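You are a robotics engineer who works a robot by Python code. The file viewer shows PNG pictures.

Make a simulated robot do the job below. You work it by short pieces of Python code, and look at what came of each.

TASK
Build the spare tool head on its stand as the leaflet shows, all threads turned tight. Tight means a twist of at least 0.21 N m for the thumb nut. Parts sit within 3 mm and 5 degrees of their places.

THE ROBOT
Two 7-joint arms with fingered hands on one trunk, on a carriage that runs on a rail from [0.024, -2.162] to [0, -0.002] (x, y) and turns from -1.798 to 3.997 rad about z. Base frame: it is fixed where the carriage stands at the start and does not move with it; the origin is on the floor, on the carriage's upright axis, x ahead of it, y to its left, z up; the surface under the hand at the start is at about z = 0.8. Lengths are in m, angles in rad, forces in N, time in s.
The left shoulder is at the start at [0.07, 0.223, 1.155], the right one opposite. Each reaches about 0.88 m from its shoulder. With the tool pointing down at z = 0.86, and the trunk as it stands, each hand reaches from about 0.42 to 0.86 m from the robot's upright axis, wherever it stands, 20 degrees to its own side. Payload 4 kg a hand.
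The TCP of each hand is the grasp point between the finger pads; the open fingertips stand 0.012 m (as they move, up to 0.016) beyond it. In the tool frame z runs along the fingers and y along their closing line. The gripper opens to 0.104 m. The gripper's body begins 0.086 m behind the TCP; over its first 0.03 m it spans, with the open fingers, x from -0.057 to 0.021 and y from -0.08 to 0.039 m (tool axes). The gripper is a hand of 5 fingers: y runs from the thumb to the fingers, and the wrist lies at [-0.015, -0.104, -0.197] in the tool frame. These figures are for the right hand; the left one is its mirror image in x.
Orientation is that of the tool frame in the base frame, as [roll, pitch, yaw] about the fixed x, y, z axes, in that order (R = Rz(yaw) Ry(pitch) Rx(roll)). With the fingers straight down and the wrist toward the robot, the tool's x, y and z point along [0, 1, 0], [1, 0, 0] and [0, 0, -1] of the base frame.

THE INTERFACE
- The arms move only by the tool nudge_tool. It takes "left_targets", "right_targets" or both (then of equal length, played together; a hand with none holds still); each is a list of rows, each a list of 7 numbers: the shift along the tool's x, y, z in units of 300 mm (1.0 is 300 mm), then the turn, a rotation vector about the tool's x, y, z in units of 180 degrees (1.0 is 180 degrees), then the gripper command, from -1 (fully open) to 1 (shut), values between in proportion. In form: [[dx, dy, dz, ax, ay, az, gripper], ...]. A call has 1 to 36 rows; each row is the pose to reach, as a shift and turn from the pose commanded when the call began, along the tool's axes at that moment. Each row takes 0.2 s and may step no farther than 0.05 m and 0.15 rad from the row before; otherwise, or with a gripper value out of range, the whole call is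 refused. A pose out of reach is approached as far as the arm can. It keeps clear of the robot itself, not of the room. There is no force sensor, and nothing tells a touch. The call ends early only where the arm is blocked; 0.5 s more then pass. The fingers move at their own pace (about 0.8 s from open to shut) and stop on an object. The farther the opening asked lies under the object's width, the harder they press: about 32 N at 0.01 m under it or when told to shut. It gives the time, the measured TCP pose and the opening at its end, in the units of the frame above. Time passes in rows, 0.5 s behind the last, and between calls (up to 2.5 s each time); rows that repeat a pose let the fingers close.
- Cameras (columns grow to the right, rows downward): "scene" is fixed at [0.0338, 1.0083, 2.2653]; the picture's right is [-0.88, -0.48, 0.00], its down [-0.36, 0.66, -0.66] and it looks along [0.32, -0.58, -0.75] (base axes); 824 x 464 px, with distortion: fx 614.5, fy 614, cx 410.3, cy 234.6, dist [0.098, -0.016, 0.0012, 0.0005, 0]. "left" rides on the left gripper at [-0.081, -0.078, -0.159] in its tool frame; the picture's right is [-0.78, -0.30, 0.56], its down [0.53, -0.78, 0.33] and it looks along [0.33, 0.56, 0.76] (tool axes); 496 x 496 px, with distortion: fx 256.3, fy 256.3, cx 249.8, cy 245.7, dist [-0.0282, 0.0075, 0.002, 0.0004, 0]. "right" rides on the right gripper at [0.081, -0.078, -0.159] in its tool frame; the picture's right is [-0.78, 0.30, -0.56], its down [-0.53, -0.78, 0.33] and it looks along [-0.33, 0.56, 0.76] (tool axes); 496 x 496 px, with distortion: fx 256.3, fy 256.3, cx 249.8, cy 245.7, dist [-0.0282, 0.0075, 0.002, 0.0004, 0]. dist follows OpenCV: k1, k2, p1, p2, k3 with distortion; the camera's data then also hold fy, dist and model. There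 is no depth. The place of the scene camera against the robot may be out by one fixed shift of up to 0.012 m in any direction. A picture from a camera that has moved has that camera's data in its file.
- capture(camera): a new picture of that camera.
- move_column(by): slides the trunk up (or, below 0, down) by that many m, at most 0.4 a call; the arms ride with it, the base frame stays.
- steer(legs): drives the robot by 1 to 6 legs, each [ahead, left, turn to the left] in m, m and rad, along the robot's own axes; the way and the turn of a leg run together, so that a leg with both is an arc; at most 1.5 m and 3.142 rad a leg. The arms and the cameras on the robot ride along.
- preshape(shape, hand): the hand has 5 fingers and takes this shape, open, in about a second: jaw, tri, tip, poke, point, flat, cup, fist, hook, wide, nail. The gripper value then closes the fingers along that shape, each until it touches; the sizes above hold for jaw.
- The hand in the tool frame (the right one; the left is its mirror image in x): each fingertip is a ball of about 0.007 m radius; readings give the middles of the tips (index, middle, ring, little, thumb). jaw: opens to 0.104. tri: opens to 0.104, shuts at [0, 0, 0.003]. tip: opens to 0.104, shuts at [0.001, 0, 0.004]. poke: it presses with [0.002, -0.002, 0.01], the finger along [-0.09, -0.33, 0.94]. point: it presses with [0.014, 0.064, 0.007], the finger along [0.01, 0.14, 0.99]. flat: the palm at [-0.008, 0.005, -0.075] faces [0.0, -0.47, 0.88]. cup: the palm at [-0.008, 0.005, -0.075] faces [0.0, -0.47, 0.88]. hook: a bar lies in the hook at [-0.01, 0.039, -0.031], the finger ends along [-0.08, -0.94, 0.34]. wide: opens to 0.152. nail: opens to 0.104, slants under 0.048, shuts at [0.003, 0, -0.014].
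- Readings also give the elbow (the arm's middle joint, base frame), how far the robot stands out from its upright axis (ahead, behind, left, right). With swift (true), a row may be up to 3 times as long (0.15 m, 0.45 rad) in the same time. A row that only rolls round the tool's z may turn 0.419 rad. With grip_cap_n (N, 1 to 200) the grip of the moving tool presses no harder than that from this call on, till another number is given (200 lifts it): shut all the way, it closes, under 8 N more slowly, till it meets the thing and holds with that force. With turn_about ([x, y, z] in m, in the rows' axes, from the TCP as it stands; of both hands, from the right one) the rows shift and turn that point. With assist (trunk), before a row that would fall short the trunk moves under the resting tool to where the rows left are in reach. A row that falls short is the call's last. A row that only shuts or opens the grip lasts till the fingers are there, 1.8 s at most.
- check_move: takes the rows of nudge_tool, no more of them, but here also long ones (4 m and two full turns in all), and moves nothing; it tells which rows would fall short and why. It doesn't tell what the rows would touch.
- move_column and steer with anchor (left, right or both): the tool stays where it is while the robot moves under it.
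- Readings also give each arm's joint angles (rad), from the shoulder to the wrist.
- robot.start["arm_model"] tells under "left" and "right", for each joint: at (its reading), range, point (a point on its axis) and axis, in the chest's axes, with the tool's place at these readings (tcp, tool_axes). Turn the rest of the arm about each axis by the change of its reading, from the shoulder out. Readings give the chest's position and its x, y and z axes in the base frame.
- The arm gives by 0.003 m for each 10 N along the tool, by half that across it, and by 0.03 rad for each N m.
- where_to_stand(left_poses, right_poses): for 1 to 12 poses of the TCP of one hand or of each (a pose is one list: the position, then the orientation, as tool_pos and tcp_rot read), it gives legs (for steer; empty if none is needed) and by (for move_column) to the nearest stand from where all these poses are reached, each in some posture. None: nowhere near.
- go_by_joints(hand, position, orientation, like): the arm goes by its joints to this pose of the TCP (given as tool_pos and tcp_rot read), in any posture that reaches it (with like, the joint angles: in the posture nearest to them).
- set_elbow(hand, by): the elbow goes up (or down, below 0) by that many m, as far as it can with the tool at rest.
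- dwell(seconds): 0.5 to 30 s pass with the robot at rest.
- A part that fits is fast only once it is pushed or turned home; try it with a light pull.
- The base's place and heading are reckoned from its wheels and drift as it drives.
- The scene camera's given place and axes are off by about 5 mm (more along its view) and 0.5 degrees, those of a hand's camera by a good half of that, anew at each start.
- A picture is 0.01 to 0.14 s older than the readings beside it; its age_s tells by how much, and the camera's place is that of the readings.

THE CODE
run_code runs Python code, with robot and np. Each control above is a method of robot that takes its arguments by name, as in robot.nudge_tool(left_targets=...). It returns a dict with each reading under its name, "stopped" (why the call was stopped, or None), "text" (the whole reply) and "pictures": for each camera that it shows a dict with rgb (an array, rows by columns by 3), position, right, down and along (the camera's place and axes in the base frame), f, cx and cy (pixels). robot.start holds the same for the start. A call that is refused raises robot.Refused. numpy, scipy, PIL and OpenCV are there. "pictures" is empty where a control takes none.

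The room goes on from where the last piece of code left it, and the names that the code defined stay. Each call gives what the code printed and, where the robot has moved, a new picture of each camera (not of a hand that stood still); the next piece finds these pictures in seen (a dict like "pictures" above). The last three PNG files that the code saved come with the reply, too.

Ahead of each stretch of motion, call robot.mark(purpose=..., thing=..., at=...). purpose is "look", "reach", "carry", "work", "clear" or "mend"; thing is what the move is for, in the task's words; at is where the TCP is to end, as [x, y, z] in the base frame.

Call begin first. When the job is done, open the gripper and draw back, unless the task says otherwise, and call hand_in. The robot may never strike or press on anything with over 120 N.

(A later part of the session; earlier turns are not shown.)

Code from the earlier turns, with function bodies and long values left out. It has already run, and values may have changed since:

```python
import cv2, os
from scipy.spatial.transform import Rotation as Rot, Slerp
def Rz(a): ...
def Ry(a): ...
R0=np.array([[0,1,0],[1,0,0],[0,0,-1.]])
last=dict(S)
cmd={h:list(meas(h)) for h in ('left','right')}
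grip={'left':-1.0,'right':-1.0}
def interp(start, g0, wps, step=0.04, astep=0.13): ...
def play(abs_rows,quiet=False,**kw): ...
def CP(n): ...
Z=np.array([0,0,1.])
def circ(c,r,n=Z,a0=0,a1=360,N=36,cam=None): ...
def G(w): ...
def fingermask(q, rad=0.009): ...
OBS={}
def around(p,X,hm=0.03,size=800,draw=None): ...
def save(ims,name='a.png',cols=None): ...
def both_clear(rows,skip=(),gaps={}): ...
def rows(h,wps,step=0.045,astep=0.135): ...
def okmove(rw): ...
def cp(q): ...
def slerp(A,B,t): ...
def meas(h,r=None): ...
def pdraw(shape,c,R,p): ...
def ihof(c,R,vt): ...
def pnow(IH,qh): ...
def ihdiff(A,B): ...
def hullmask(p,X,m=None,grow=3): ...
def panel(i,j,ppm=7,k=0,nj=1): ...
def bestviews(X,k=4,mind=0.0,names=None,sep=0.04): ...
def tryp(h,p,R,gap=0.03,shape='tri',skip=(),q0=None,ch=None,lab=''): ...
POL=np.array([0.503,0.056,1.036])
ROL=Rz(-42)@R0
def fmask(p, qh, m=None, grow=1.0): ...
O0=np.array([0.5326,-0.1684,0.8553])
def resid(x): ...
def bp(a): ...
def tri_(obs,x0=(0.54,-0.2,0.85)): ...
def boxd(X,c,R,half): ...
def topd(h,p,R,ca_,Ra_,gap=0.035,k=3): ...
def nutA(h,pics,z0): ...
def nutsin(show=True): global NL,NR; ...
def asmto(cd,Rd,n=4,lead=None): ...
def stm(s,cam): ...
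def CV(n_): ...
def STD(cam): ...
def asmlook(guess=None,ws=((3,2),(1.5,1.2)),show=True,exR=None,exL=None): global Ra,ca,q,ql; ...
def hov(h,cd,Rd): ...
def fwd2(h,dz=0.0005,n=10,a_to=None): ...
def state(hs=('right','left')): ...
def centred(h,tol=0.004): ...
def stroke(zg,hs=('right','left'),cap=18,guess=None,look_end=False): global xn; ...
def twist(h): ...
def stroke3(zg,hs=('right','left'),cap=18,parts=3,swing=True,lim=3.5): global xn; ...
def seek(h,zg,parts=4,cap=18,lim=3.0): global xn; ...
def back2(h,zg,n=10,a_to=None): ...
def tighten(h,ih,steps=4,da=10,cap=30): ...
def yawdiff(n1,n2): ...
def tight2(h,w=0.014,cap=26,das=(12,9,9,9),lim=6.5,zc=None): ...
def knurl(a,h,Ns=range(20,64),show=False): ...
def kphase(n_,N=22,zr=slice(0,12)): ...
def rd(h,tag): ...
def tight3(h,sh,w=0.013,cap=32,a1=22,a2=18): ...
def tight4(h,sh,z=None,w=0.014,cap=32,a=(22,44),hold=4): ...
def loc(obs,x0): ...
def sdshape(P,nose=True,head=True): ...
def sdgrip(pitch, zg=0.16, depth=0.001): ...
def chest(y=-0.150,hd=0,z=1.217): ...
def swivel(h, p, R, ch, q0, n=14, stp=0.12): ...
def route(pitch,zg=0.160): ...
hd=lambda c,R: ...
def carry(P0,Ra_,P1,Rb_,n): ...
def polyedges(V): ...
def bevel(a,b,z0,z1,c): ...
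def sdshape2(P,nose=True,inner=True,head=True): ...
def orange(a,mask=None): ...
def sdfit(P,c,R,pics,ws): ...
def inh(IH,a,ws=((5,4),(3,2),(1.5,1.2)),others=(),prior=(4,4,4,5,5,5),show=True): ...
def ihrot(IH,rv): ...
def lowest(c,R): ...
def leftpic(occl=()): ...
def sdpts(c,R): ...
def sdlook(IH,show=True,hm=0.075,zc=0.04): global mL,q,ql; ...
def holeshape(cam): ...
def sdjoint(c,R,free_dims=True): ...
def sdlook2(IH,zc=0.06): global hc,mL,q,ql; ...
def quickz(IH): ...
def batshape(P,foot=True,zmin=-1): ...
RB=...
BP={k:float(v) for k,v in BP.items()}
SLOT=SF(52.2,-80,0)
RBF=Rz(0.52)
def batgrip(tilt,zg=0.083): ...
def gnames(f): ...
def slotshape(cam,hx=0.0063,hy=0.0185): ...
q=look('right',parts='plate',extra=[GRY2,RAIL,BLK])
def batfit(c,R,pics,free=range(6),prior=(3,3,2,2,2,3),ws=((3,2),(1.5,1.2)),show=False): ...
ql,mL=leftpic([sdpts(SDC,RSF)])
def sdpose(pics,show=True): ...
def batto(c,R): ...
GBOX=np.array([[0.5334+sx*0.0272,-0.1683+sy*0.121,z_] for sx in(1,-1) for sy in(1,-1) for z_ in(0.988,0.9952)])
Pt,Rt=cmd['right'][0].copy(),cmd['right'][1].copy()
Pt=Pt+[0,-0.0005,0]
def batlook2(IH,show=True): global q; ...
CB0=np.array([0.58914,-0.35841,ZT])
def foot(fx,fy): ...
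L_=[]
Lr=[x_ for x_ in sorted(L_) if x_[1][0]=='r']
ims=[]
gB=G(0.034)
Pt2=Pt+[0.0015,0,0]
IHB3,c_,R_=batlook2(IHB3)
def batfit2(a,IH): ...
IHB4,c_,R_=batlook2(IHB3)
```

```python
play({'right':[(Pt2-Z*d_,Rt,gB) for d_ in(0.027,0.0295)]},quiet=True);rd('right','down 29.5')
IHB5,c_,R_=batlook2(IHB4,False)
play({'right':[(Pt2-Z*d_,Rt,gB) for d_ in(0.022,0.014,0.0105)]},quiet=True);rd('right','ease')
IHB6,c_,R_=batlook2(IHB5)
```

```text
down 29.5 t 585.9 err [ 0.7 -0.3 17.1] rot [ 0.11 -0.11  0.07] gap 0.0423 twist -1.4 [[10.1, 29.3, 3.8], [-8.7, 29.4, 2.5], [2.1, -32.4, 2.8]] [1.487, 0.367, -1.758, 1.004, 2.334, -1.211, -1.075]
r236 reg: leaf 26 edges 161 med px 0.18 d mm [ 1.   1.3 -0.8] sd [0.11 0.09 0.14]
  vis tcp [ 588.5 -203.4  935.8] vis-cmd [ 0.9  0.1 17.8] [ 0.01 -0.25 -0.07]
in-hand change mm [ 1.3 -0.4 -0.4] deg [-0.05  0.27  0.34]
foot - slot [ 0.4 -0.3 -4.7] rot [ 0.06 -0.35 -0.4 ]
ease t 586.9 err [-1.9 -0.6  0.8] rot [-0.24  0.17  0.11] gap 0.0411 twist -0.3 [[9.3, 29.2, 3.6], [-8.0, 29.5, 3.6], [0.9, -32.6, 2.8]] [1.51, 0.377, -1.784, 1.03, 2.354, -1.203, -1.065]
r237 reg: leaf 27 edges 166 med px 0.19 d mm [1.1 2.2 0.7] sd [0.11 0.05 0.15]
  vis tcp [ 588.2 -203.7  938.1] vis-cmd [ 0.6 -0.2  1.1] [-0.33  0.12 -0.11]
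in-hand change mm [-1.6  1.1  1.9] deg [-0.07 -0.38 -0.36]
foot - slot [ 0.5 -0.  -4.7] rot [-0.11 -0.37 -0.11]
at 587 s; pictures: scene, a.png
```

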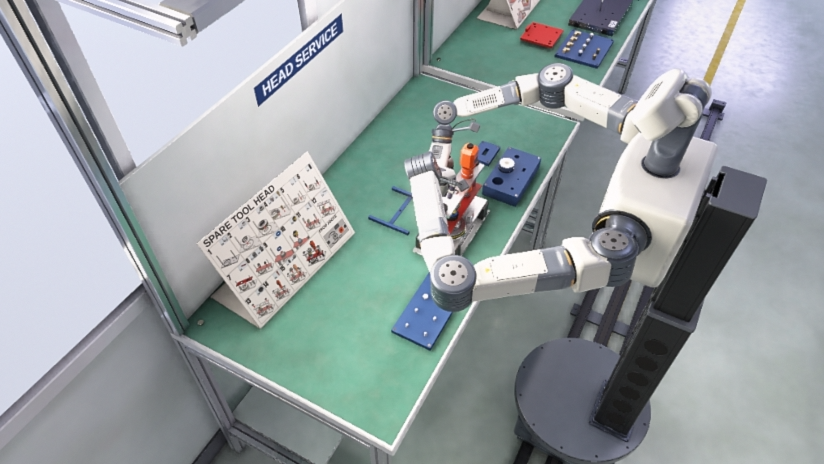

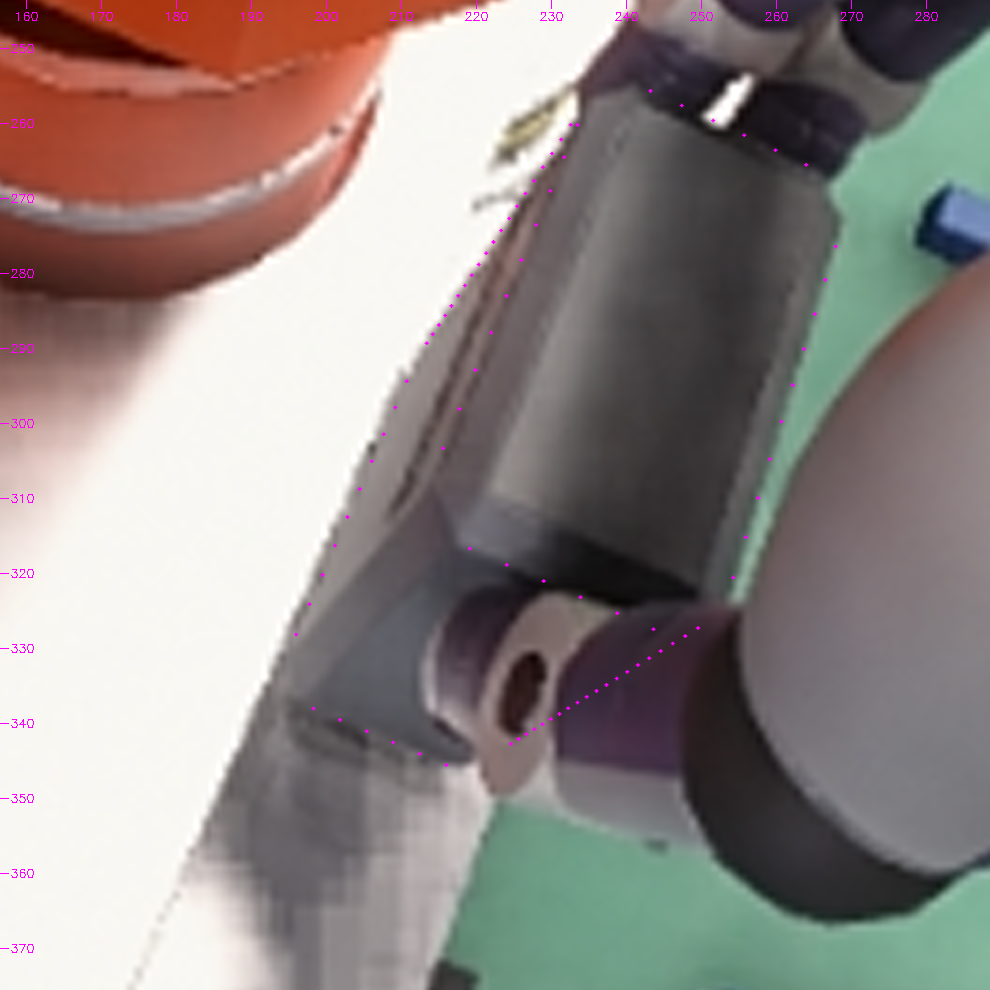

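```python
play({'right':[(Pt2-Z*0.0068,Rt,gB)]*2},quiet=True);rd('right','pull')
IHB7,c_,R_=batlook2(IHB6,False)
```

```text
pull t 587.8 err [-0.9 -2.7 -2.6] rot [-0.06  0.06 -0.06] gap 0.0405 twist -1.5 [[9.0, 29.6, 3.9], [-9.1, 30.0, 3.7], [1.5, -31.1, 1.9]] [1.511, 0.38, -1.782, 1.035, 2.353, -1.203, -1.061]
r238 reg: leaf 27 edges 171 med px 0.18 d mm [ 0.4  1.5 -0.6] sd [0.12 0.05 0.15]
  vis tcp [ 588.3 -204.1  939.1] vis-cmd [ 0.8 -0.6 -1.7] [-0.31  0.18 -0.15]
in-hand change mm [0.9 0.7 0. ] deg [-0.87  0.37  1.63]
foot - slot [-0.3  0.2 -3.5] rot [ 0.31  0.07 -1.95]
at 588 s; pictures: scene
```

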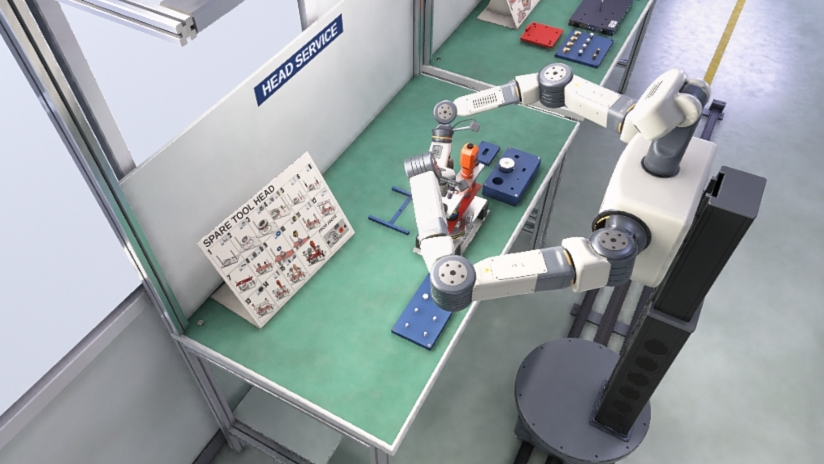

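```python
play({'right':[(Pt2-Z*0.0043,Rt,gB)]},quiet=True);rd('right','pull')
IHB7,c_,R_=batlook2(IHB6,False)
save([around(CP(n_),SLOT+[0,-0.02,0.003],0.03,650) for n_ in('r233','r237',q['name'])],'a.png')
```

```text
pull t 588.4 err [-0.1 -1.9 -3.3] rot [-0.24  0.28 -0.01] gap 0.0406 twist -0.1 [[8.9, 29.1, 3.7], [-9.6, 29.3, 4.5], [-0.2, -31.6, 2.3]] [1.513, 0.38, -1.782, 1.038, 2.351, -1.204, -1.058]
r239 reg: leaf 26 edges 161 med px 0.19 d mm [2.2 2.9 0.7] sd [0.13 0.05 0.16]
  vis tcp [ 588.8 -203.9  939.9] vis-cmd [ 1.2 -0.4 -3.3] [-0.32  0.31 -0.12]
in-hand change mm [ 1.6  0.5 -0.2] deg [-1.28  0.78  2.26]
foot - slot [-0.6  0.2 -2.2] rot [ 0.52  0.61 -2.65]
at 588 s; pictures: scene, a.png
```

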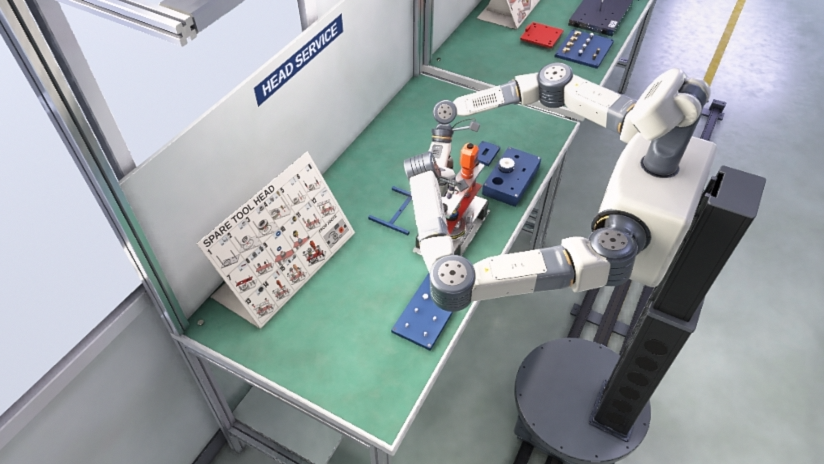

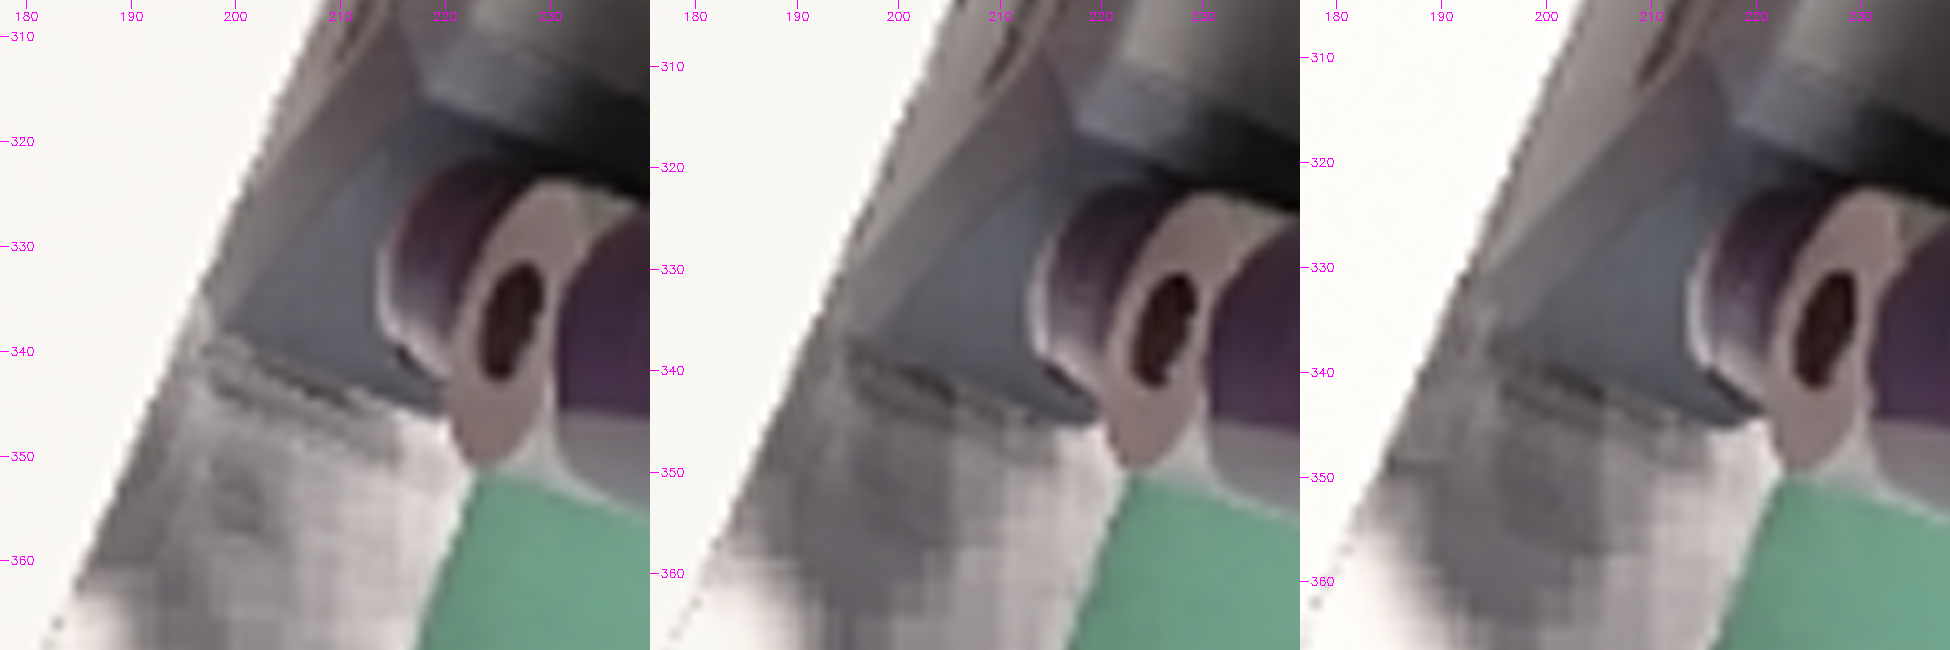

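```python
play({'right':[(Pt2-Z*0.0105,Rt,gB)]},quiet=True);rd('right','neutral')
IHB7,c_,R_=batlook2(IHB6,False)
```

```text
neutral t 589.0 err [-0.6 -1.   1.9] rot [-0.    0.17 -0.13] gap 0.0407 twist -0.1 [[8.9, 29.1, 3.7], [-9.6, 29.3, 4.5], [-0.2, -31.6, 2.3]] [1.508, 0.379, -1.777, 1.03, 2.349, -1.204, -1.063]
r240 reg: leaf 26 edges 156 med px 0.19 d mm [1.3 2.1 0.4] sd [0.12 0.06 0.15]
  vis tcp [ 588.8 -204.1  939.1] vis-cmd [ 1.2 -0.6  2.1] [-0.21  0.   -0.18]
in-hand change mm [ 1.9 -0.2 -0.6] deg [-0.99  1.05  2.02]
foot - slot [-0.4 -0.5 -2.6] rot [ 0.41  0.57 -2.39]
at 589 s; pictures: scene
```

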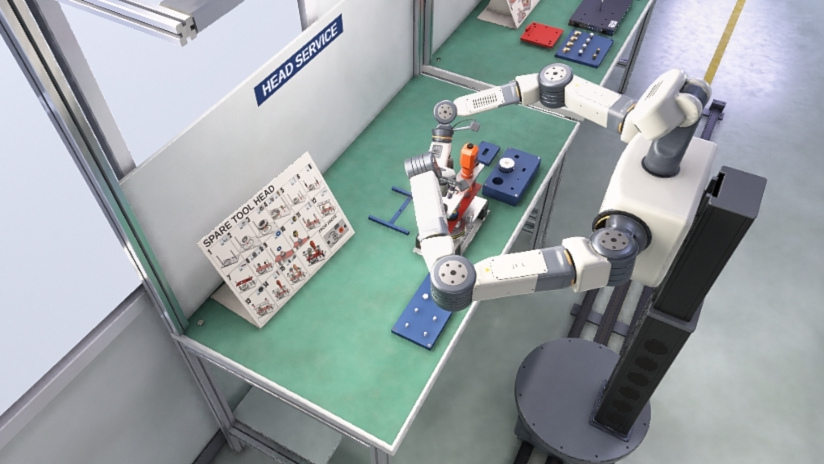

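```python
import inspect
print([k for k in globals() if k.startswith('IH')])
robot.mark(purpose='work',thing='battery',at=[float(x) for x in (Pt2-Z*0.028)])
r=play({'right':[(Pt2-Z*d,Rt,gB) for d in (0.018,0.024,0.028)]},quiet=True)
rd('right','press')
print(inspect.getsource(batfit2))
```

```text
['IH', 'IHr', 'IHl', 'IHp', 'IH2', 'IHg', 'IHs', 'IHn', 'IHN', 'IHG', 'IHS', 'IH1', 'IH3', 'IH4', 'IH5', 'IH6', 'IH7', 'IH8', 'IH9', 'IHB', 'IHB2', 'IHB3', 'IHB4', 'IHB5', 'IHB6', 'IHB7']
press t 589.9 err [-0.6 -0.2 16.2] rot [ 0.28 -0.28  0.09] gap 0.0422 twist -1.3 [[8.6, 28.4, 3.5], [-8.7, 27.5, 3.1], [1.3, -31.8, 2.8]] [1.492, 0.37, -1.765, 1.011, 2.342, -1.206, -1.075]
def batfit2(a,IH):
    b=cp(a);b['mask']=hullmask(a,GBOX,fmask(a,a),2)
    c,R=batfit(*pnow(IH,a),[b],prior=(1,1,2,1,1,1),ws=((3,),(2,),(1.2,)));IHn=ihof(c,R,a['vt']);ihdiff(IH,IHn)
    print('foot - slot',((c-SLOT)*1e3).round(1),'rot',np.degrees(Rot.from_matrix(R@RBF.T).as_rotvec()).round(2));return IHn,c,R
at 590 s; pictures: scene, right
```

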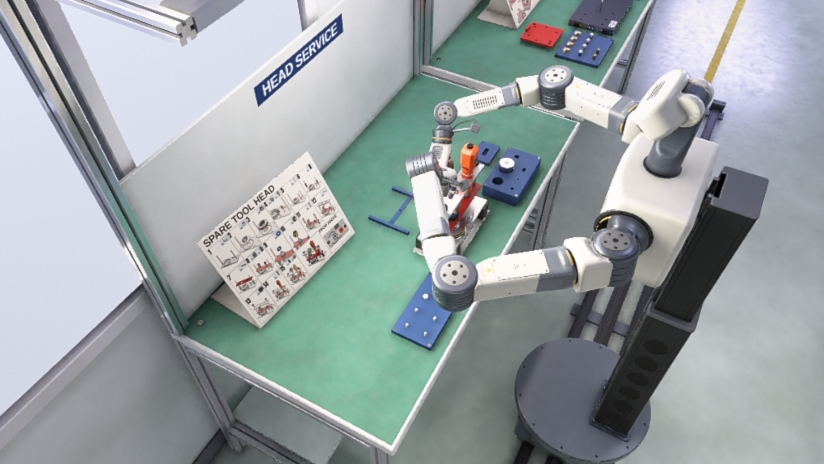

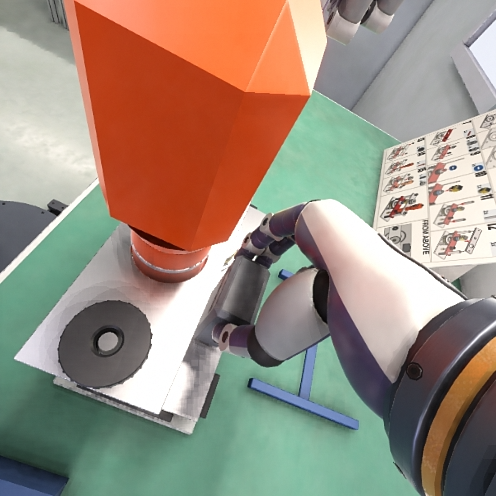

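```python
IHB8,c_,R_=batlook2(IHB7)
print(meas('right')[0]*1e3)
```

```text
r241 reg: leaf 27 edges 149 med px 0.2 d mm [ 0.1  1.9 -0.1] sd [0.12 0.05 0.15]
  vis tcp [ 588.4 -202.8  936.2] vis-cmd [ 0.9  0.7 16.6] [ 0.1  -0.22 -0.12]
in-hand change mm [-0.4 -1.3 -1.2] deg [ 0.95 -0.62 -0.6 ]
foot - slot [ 0.4 -0.1 -4.5] rot [-0.02 -0.29 -1.51]
[ 586.9373 -203.7046  935.7   ]
at 590 s; pictures: a.png
```

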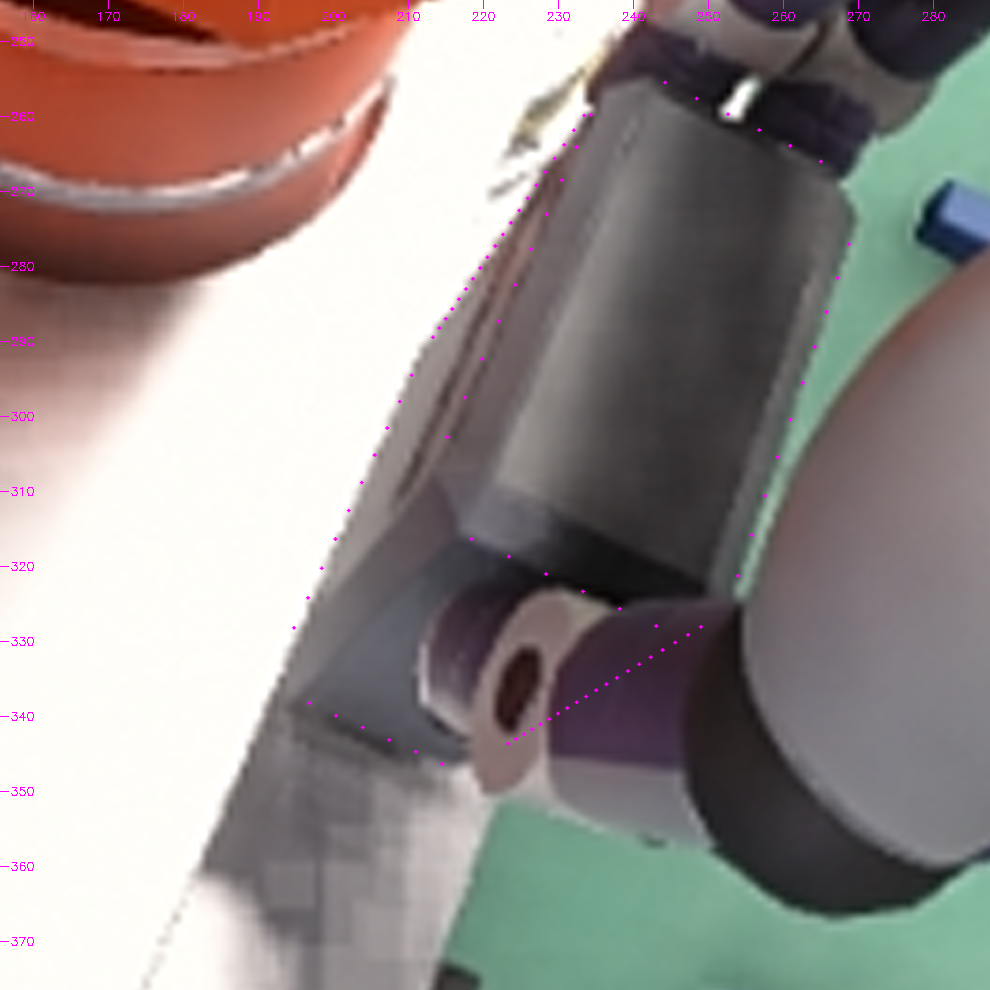

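```python
save([panel(2,2,8),panel(2,3,8)],'a.png')
save([panel(2,4,8),panel(2,5,8)],'b.png')
CC=np.array([0.4962,-0.4705,0.8647])
nn=bestviews(CC,k=6,sep=0.08)
save([around(CP(n),CC-Z*0.01,0.05,640) for n in nn],'c.png',cols=3)
```

```text
2 2 ['l2', 'l13', 'l12']
2 3 ['l13', 'l12', 'l11']
2 4 ['l108', 'l107', 'l106']
2 5 ['r82', 'r81', 'r80']
[('r74', np.float64(0.18)), ('r104', np.float64(0.21)), ('r94', np.float64(0.22)), ('r39', np.float64(0.26)), ('l93', np.float64(0.27)), ('l105', np.float64(0.27))]
at 590 s; pictures: a.png, b.png, c.png
```

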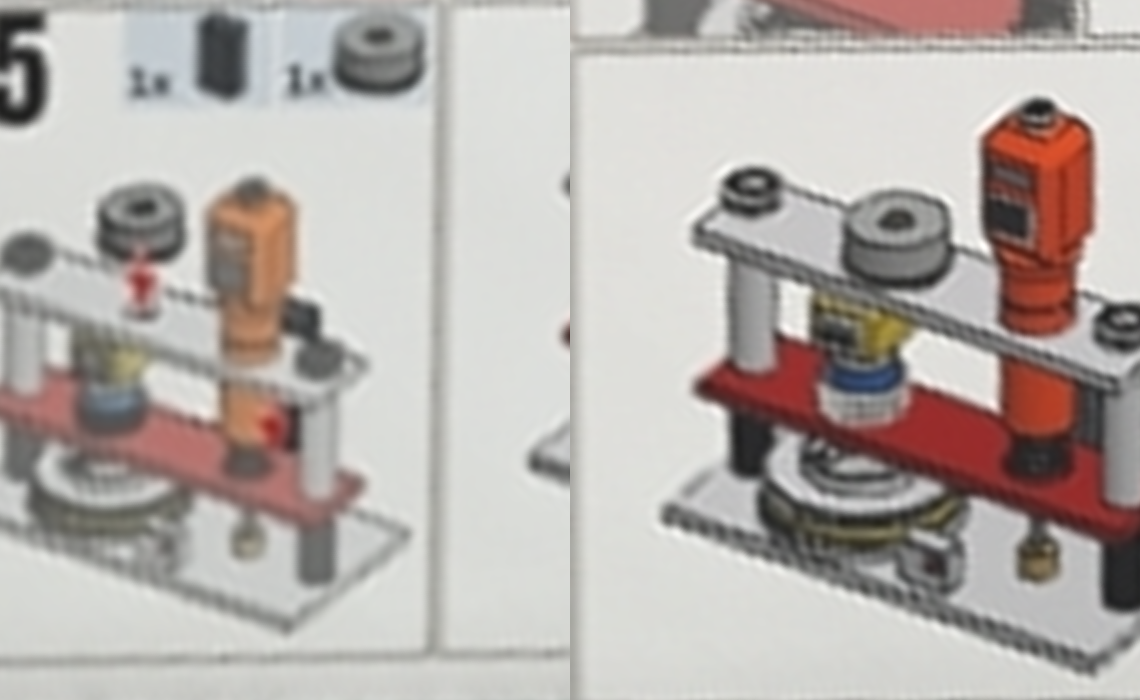

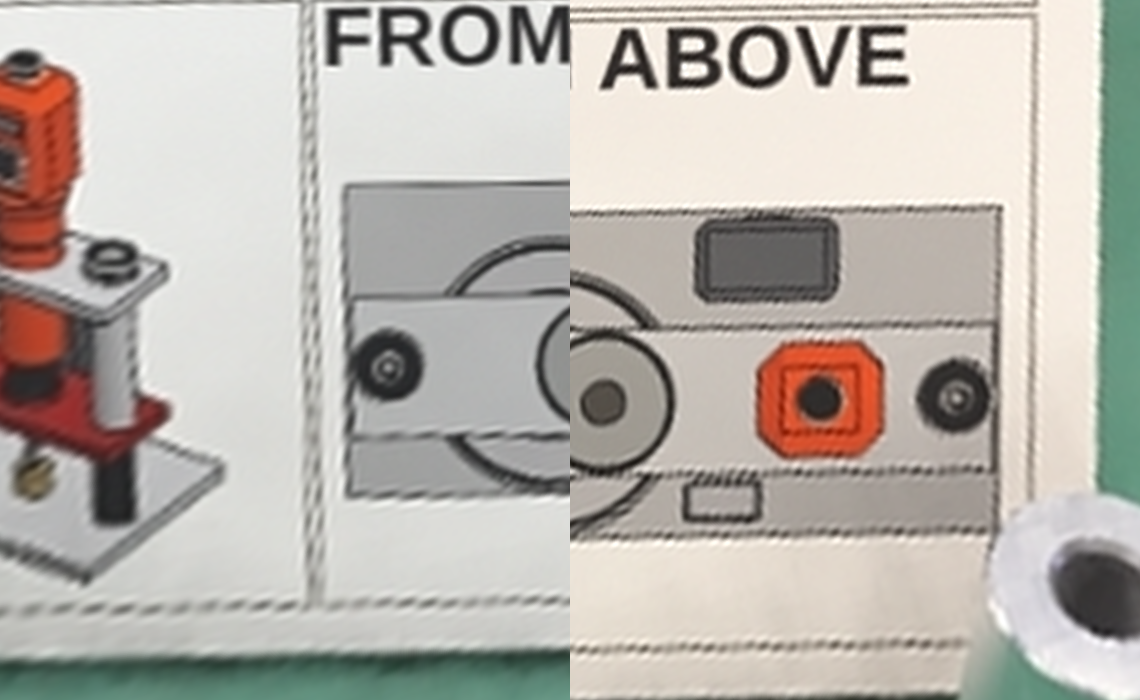

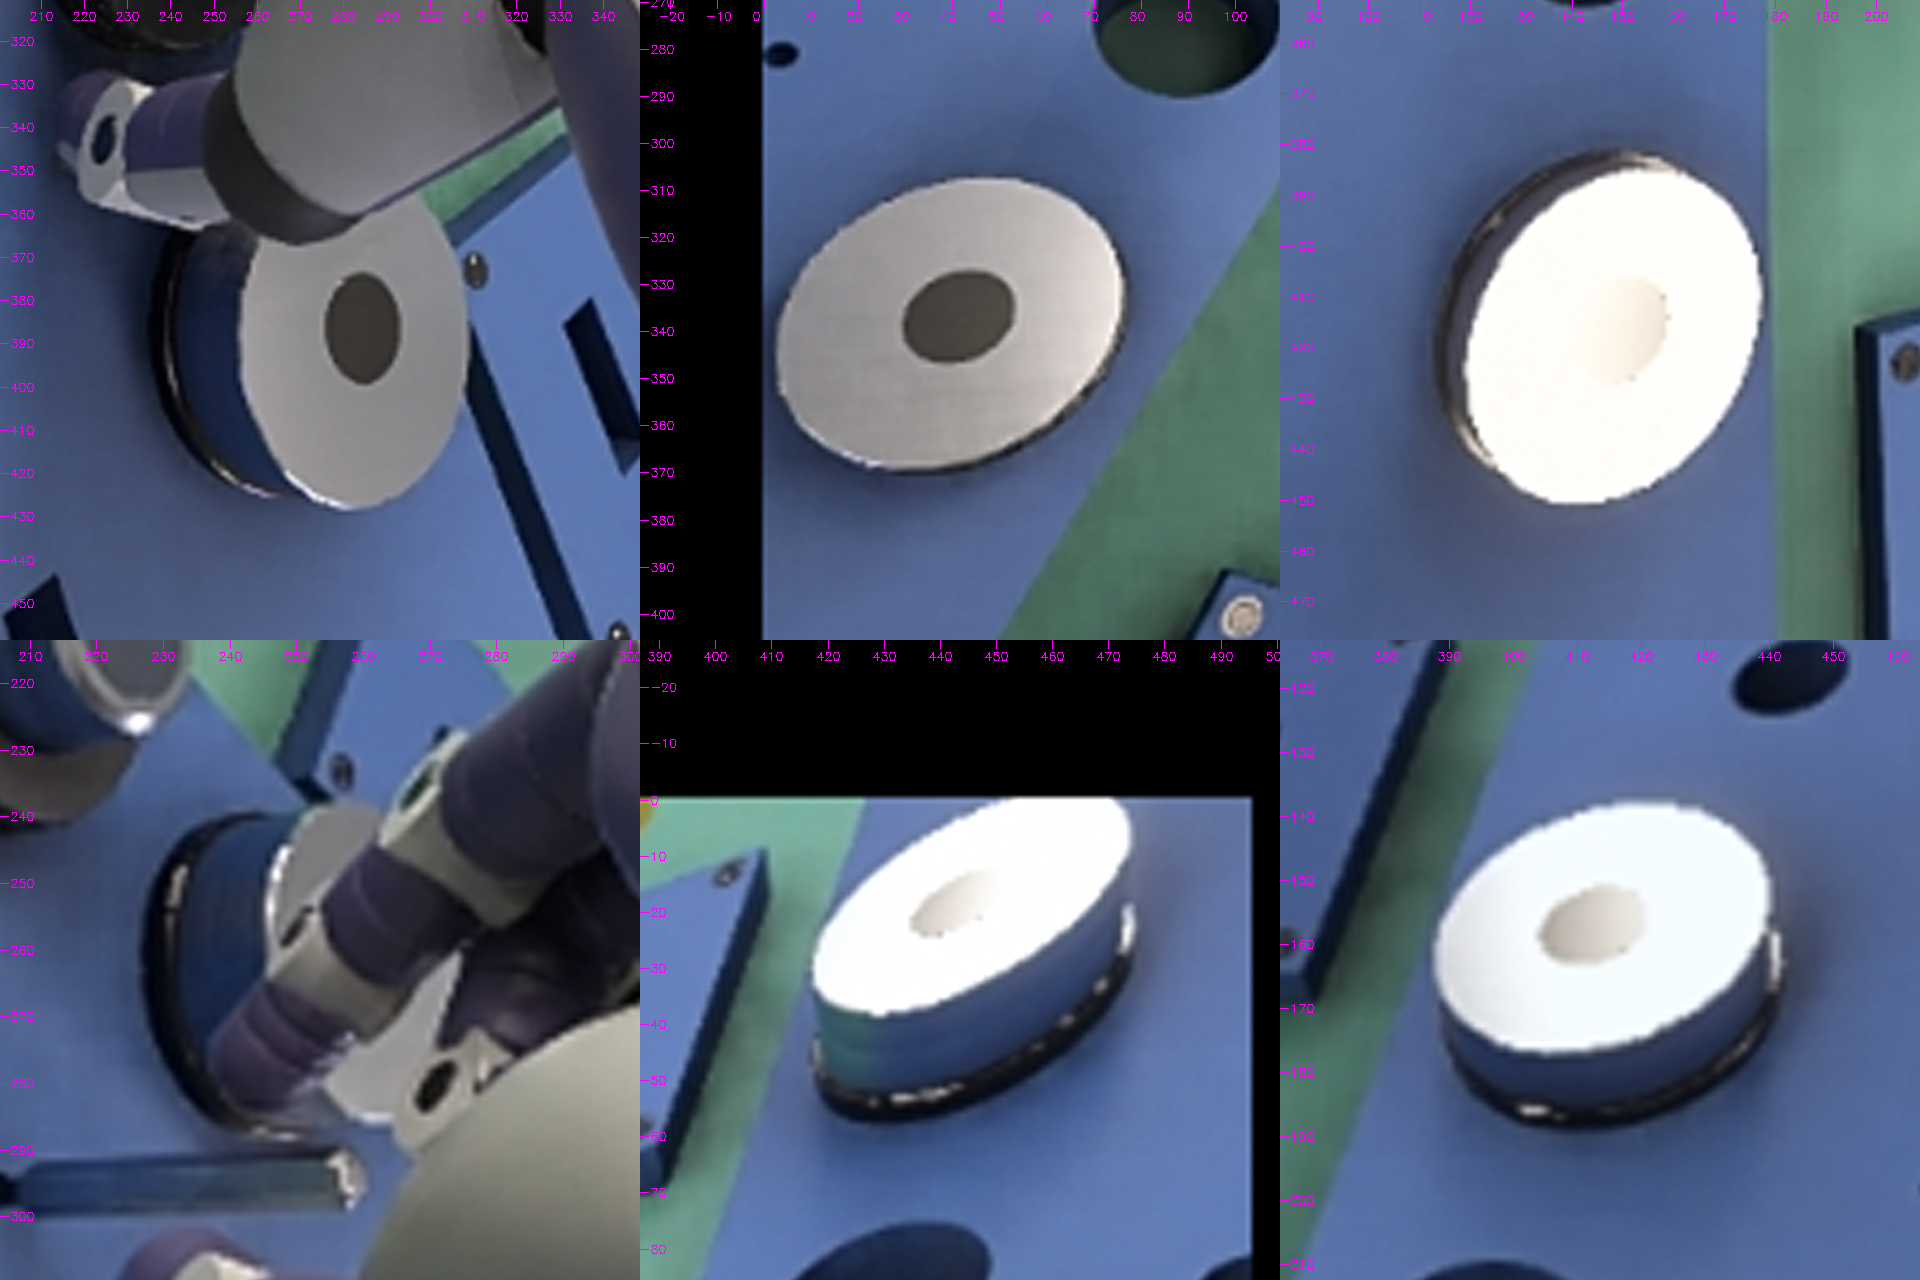

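```python
OBS['battery']=('b',np.array([0.5855,-0.204]),np.array([0.015,0.026]),0.855,0.948,0.5)
CH=np.array([0.5332,-0.1443,0.9952])
def RC(ps,ln): # lean toward tool +x side (about tool y)
    R=Rz(ps)@R0
    return R@Ry(-ln)
print(RC(0,15).round(3))
q0_=None
for ps in (10,0,-10,-20,-30,-40):
    for ln in (0,8,15):
        q0_=tryp('right',CH+Z*0.0185,RC(ps,ln),0.056,'tri',skip=('changer','grey','cube'),q0=q0_,lab='%d %d'%(ps,ln))
```

```text
[[ 0.     1.     0.   ]
 [ 0.966  0.    -0.259]
 [-0.259  0.    -0.966]]
10 0 err 0.0 q [2.19, 0.16, -2.32, 1.91, 1.22, -0.78, 1.76] margin 0.25 [(-1.4, 'sdhead', 'palm'), (26.8, 'sdbarrel', 'little'), (52.7, 'nutL', 'index')]
10 8 err 0.0 q [2.22, 0.06, -2.32, 1.87, 1.29, -0.87, 1.69] margin 0.24 [(12.1, 'sdhead', 'palm'), (34.5, 'sdbarrel', 'little'), (52.6, 'nutL', 'index')]
10 15 err 0.0 q [2.23, -0.02, -2.33, 1.83, 1.35, -0.95, 1.64] margin 0.24 [(20.9, 'sdhead', 'little'), (41.3, 'sdbarrel', 'little'), (51.4, 'nutL', 'index')]
0 0 err 0.1 q [2.21, 0.1, -2.32, 1.89, 1.28, -0.88, 1.9] margin 0.25 [(-0.8, 'sdhead', 'palm'), (23.8, 'sdbarrel', 'little'), (57.1, 'battery', 'middle')]
0 8 err 0.0 q [2.22, 0.01, -2.32, 1.83, 1.39, -0.96, 1.8] margin 0.25 [(10.8, 'sdhead', 'palm'), (31.6, 'sdbarrel', 'little'), (57.4, 'lenstop', 'index')]
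0 15 err 0.0 q [2.22, -0.07, -2.32, 1.77, 1.46, -1.04, 1.72] margin 0.24 [(18.0, 'sdhead', 'little'), (38.3, 'sdbarrel', 'little'), (56.6, 'lenstop', 'index')]
-10 0 err 0.1 q [2.22, 0.04, -2.32, 1.85, 1.38, -0.95, 2.02] margin 0.24 [(-5.7, 'sdhead', 'little'), (21.4, 'sdbarrel', 'little'), (55.2, 'battery', 'middle')]
-10 8 err 0.0 q [2.22, -0.05, -2.32, 1.78, 1.49, -1.04, 1.89] margin 0.24 [(5.0, 'sdhead', 'little'), (29.3, 'sdbarrel', 'little'), (56.3, 'battery', 'middle')]
-10 15 err 0.0 q [2.21, -0.12, -2.32, 1.7, 1.57, -1.13, 1.79] margin 0.24 [(14.9, 'sdhead', 'little'), (36.2, 'sdbarrel', 'little'), (57.3, 'battery', 'middle')]
-20 0 err 0.2 q [2.23, -0.03, -2.33, 1.81, 1.49, -1.02, 2.12] margin 0.24 [(-8.9, 'sdhead', 'little'), (20.8, 'sdbarrel', 'little'), (53.5, 'nutL', 'thumb')]
-20 8 err 0.0 q [2.22, -0.1, -2.33, 1.71, 1.6, -1.12, 1.97] margin 0.24 [(1.1, 'sdhead', 'little'), (28.4, 'sdbarrel', 'little'), (52.4, 'nutL', 'thumb')]
-20 15 err 0.0 q [2.2, -0.16, -2.33, 1.62, 1.68, -1.21, 1.85] margin 0.24 [(10.4, 'sdhead', 'little'), (35.0, 'sdbarrel', 'little'), (50.7, 'nutL', 'thumb')]
-30 0 err 0.0 q [2.23, -0.09, -2.34, 1.75, 1.61, -1.09, 2.2] margin 0.23 [(-10.5, 'sdhead', 'little'), (22.0, 'sdbarrel', 'little'), (47.0, 'nutL', 'thumb')]
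-30 8 err 0.1 q [2.21, -0.15, -2.33, 1.64, 1.71, -1.2, 2.04] margin 0.23 [(-1.3, 'sdhead', 'little'), (28.9, 'sdbarrel', 'little'), (45.9, 'nutL', 'thumb')]
-30 15 err 0.0 q [2.17, -0.2, -2.34, 1.53, 1.78, -1.3, 1.91] margin 0.2 [(7.3, 'sdhead', 'little'), (33.6, 'sdbarrel', 'middle'), (44.1, 'nutL', 'thumb')]
-40 0 err 0.0 q [2.23, -0.14, -2.35, 1.68, 1.72, -1.17, 2.28] margin 0.22 [(-10.4, 'sdhead', 'little'), (24.9, 'sdbarrel', 'little'), (40.6, 'nutL', 'thumb')]
-40 8 err 0.1 q [2.19, -0.19, -2.34, 1.55, 1.82, -1.28, 2.11] margin 0.22 [(-2.2, 'sdhead', 'little'), (28.4, 'sdbarrel', 'middle'), (39.5, 'nutL', 'thumb')]
-40 15 err 0.0 q [2.15, -0.23, -2.35, 1.44, 1.88, -1.38, 1.98] margin 0.17 [(5.3, 'sdhead', 'little'), (28.0, 'sdbarrel', 'middle'), (37.8, 'nutL', 'thumb')]
at 590 s; pictures: none, as the robot has not moved
```

```python
for ps in (10,20,30,40):
    for ln in (12,15,18):
        q0_=tryp('right',CH+Z*0.0215,RC(ps,ln),0.062,'tri',skip=('changer','grey','cube'),q0=q0_,lab='%d %d'%(ps,ln))
CB=np.array([0.4962,-0.4705,0.8409])
Rk=RC(50,15)
go_=G(0.066)
P0_=Pt2-Z*0.011
rwR=[(Pt2-Z*0.018,Rt,gB),(P0_,Rt,gB),(P0_,Rt,go_)]
rwR+=interp((P0_,Rt),go_,[(P0_+np.array([0.008,0,0.022]),Rt,go_,0.012),(P0_+np.array([0.024,-0.003,0.048]),Rt,go_),(np.array([0.618,-0.30,0.985]),slerp(Rt,Rk,0.2),go_),(np.array([0.565,-0.41,0.955]),slerp(Rt,Rk,0.65),G(0.07)),(CB+Z*0.062,Rk,G(0.072))],0.045,0.135)
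rwL=[(cmd['left'][0],cmd['left'][1],grip['left'])]*5+rows('left',[(cmd['left'][0]+np.array([-0.005,0.035,0.008]),Rz(-80)@R0,None),(POL,ROL,None)])
both_clear({'right':rwR,'left':rwL},skip=('battery',))
both_clear({'right':rwR[:2]+rwR[2:]},skip=('sdhead','grey','red'))
okmove({'right':rwR,'left':rwL})
```

```text
10 12 err 0.0 q [2.27, -0.01, -2.36, 1.85, 1.36, -0.87, 1.67] margin 0.21 [(18.4, 'sdhead', 'little'), (40.6, 'sdbarrel', 'little'), (53.2, 'nutL', 'index')]
10 15 err 0.0 q [2.27, -0.05, -2.36, 1.83, 1.39, -0.9, 1.64] margin 0.2 [(20.9, 'sdhead', 'little'), (43.4, 'sdbarrel', 'little'), (52.6, 'nutL', 'index')]
10 18 err 0.0 q [2.27, -0.08, -2.36, 1.82, 1.41, -0.94, 1.62] margin 0.2 [(23.4, 'sdhead', 'little'), (46.1, 'sdbarrel', 'little'), (52.0, 'nutL', 'index')]
20 12 err 0.1 q [2.27, 0.04, -2.38, 1.89, 1.27, -0.76, 1.57] margin 0.19 [(18.6, 'sdhead', 'little'), (42.0, 'sdbarrel', 'little'), (46.2, 'nutL', 'index')]
20 15 err 0.2 q [2.28, 0.0, -2.38, 1.88, 1.28, -0.8, 1.56] margin 0.19 [(21.2, 'sdhead', 'little'), (44.8, 'sdbarrel', 'little'), (45.6, 'nutL', 'index')]
20 18 err 0.0 q [2.28, -0.04, -2.38, 1.87, 1.3, -0.83, 1.55] margin 0.19 [(23.9, 'sdhead', 'little'), (45.0, 'nutL', 'index'), (47.5, 'sdbarrel', 'ring')]
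30 12 err 0.1 q [2.27, 0.09, -2.39, 1.92, 1.19, -0.65, 1.46] margin 0.17 [(16.6, 'sdhead', 'palm'), (39.5, 'nutL', 'index'), (42.1, 'sdbarrel', 'thumb')]
30 15 err 0.0 q [2.28, 0.05, -2.39, 1.91, 1.19, -0.69, 1.47] margin 0.17 [(21.3, 'sdhead', 'palm'), (38.8, 'nutL', 'index'), (41.9, 'sdbarrel', 'thumb')]
30 18 err 0.0 q [2.29, 0.02, -2.4, 1.91, 1.19, -0.72, 1.47] margin 0.17 [(24.3, 'sdhead', 'little'), (38.2, 'nutL', 'index'), (41.7, 'sdbarrel', 'thumb')]
40 12 err 0.0 q [2.27, 0.13, -2.42, 1.92, 1.14, -0.52, 1.33] margin 0.15 [(14.2, 'sdhead', 'palm'), (33.2, 'nutL', 'index'), (35.6, 'sdbarrel', 'thumb')]
40 15 err 0.0 q [2.28, 0.1, -2.41, 1.93, 1.11, -0.57, 1.35] margin 0.15 [(18.2, 'sdhead', 'palm'), (32.5, 'nutL', 'index'), (35.4, 'sdbarrel', 'thumb')]
40 18 err 0.0 q [2.29, 0.07, -2.41, 1.94, 1.09, -0.61, 1.37] margin 0.15 [(22.3, 'sdhead', 'palm'), (31.9, 'nutL', 'index'), (35.2, 'sdbarrel', 'thumb')]
rows {'right': 15, 'left': 12} [(9.5, 'right', 'red', 'index', 0), (16.0, 'right', 'sdhead', 'camera', 0), (17.7, 'left', 'nutL', 'thumb', 0), (18.3, 'right', 'grey', 'index', 1), (22.6, 'left', 'postL', 'middle', 5), (24.8, 'right', 'cube', 'index', 2), (26.6, 'right', 'sdbarrel', 'thumb', 1)] {'right': np.float64(0.0002), 'left': np.float64(0.0001)} {'right': [1.7, 1.3, -2.1, 2.0, 1.2, -0.5, -0.1], 'left': [1.5, 1.1, -1.4, 2.1, 1.4, -1.0, 0.2]}
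rows {'right': 15} [(-12.0, 'right', 'battery', 'thumb', 0), (24.8, 'right', 'cube', 'index', 2), (26.6, 'right', 'sdbarrel', 'thumb', 1), (27.5, 'right', 'boss', 'thumb', 0), (27.7, 'right', 'changer', 'index', 14), (30.6, 'right', 'lens', 'index', 2), (43.7, 'right', 'bluering', 'index', 4)] {'right': np.float64(0.0002)} {'right': [1.7, 1.3, -2.1, 2.0, 1.2, -0.5, -0.1]}
every row is in reach
at 590 s; pictures: scene
```

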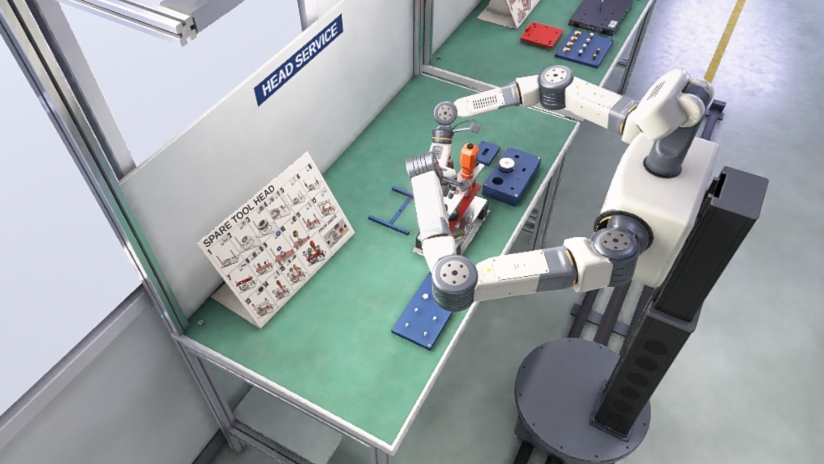

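```python
robot.mark(purpose='clear',thing='battery',at=[0.618,-0.30,0.985])
k_=[i for i,r_ in enumerate(rwR) if abs(r_[0][1]+0.30)<1e-6][0]+1
print(k_,len(rwL))
r=play({'right':rwR[:3]},quiet=True)
rd('right','open')
rwL=rwL[5:]
if last['right_finger_gap']>0.058:
    r=play({'right':rwR[3:k_],'left':rwL},quiet=True)
    rd('right','');rd('left','')
```

```text
9 12
open t 591.6 err [-1.2 -1.9 -0.3] rot [-0.24  0.22 -0.01] gap 0.0665 twist 0.1 [[9.0, 40.5, 3.7], [-7.6, 39.7, 4.4], [0.6, -42.4, 3.1]] [1.497, 0.379, -1.761, 1.028, 2.332, -1.21, -1.058]
 t 593.5 err [-1.7 -0.1 -0.7] rot [-0.1   0.16 -0.05] gap 0.0665 twist 0.6 [[9.0, 40.5, 3.7], [-7.6, 39.7, 4.4], [0.1, -40.5, 3.9]] [1.59, 0.59, -1.77, 1.127, 2.283, -1.182, -1.033]
 t 593.5 err [ 0.3 -0.2 -0.8] rot [-0.38 -0.08 -0.  ] gap 0.0367 twist 0.4 [[-8.6, 25.8, 4.5], [9.0, 25.5, 4.3], [-0.2, -27.6, 2.9]] [1.464, 1.155, -1.433, 2.072, 1.429, -0.988, 0.209]
at 593 s; pictures: scene, right, left
```

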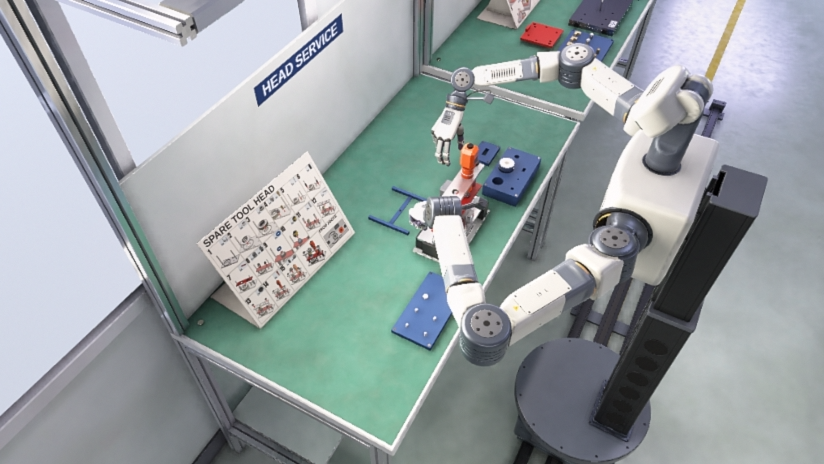

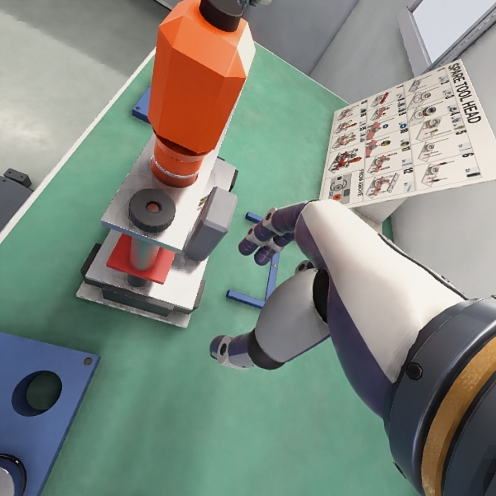

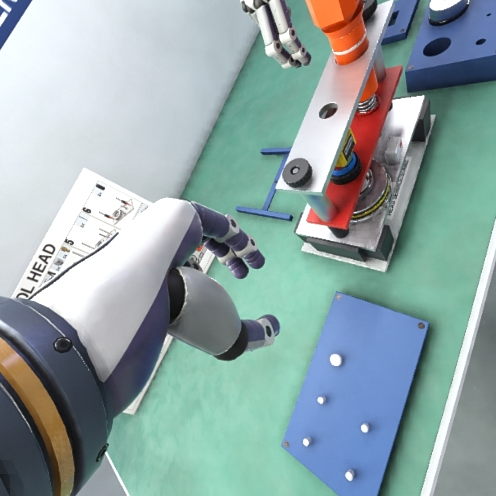

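```python
asmlook((O0,np.eye(3)),show=False)
print(BP)
b_=cp(q);b_['mask']=hullmask(q,GBOX,fingermask(cp(q))['mask'],2)
cB,RB_=batfit(SLOT.copy(),RBF.copy(),[b_],prior=(3,3,3,3,3,3),ws=((3,),(2,),(1.2,)))
print('foot - slot',((cB-SLOT)*1e3).round(1),'rot',np.degrees(Rot.from_matrix(RB_@RBF.T).as_rotvec()).round(2))
save([around(q,SLOT+Z*0.05,0.06,990,draw=[pdraw(batshape(BP),cB,RB_,q)]),around(ql,CH,0.06,990,draw=[(circ(CH,0.0107),(255,0,255))] if False else None)],'a.png')
```

```text
r242 reg: leaf 73 edges 195 med px 0.09 d mm [0.8 0.7 1.2] sd [0.2  0.13 0.2 ]
  vis tcp [ 617.  -299.9  985.3] vis-cmd [-1.   0.1  0.3] [-0.15 -0.06 -0.14]
l210 reg: leaf 1 edges 312 med px 0.18 d mm [-1.6 -0.2  1.2] sd [0.22 0.21 0.15]
  vis tcp [ 503.2   57.3 1037.3] vis-cmd [0.2 1.3 1.3] [-0.24 -0.32  0.08]
fit [ 532.5  -169.25  855.51   -0.01   -0.03   -0.02] 
 sd [0.06 0.05 0.05 0.02 0.03 0.02] n [237, 392] med px 0.31
rotvec [-0.02  0.03  0.16]
FL [-0.4 -1.   0.2] FR [ 0.2 -1.   0.3] BL [-0.4 -0.7  0.1] BR [ 0.2 -0.7  0.2] 
{'hx': 14.88, 'hy': 25.88, 'z0': 6.53, 'z1': 98.66, 'ch': 3.94, 'fx': 5.4, 'fy': 17.5}
foot - slot [-0.5 -9.9  5.3] rot [-4.23 -0.76 -3.84]
at 593 s; pictures: a.png
```

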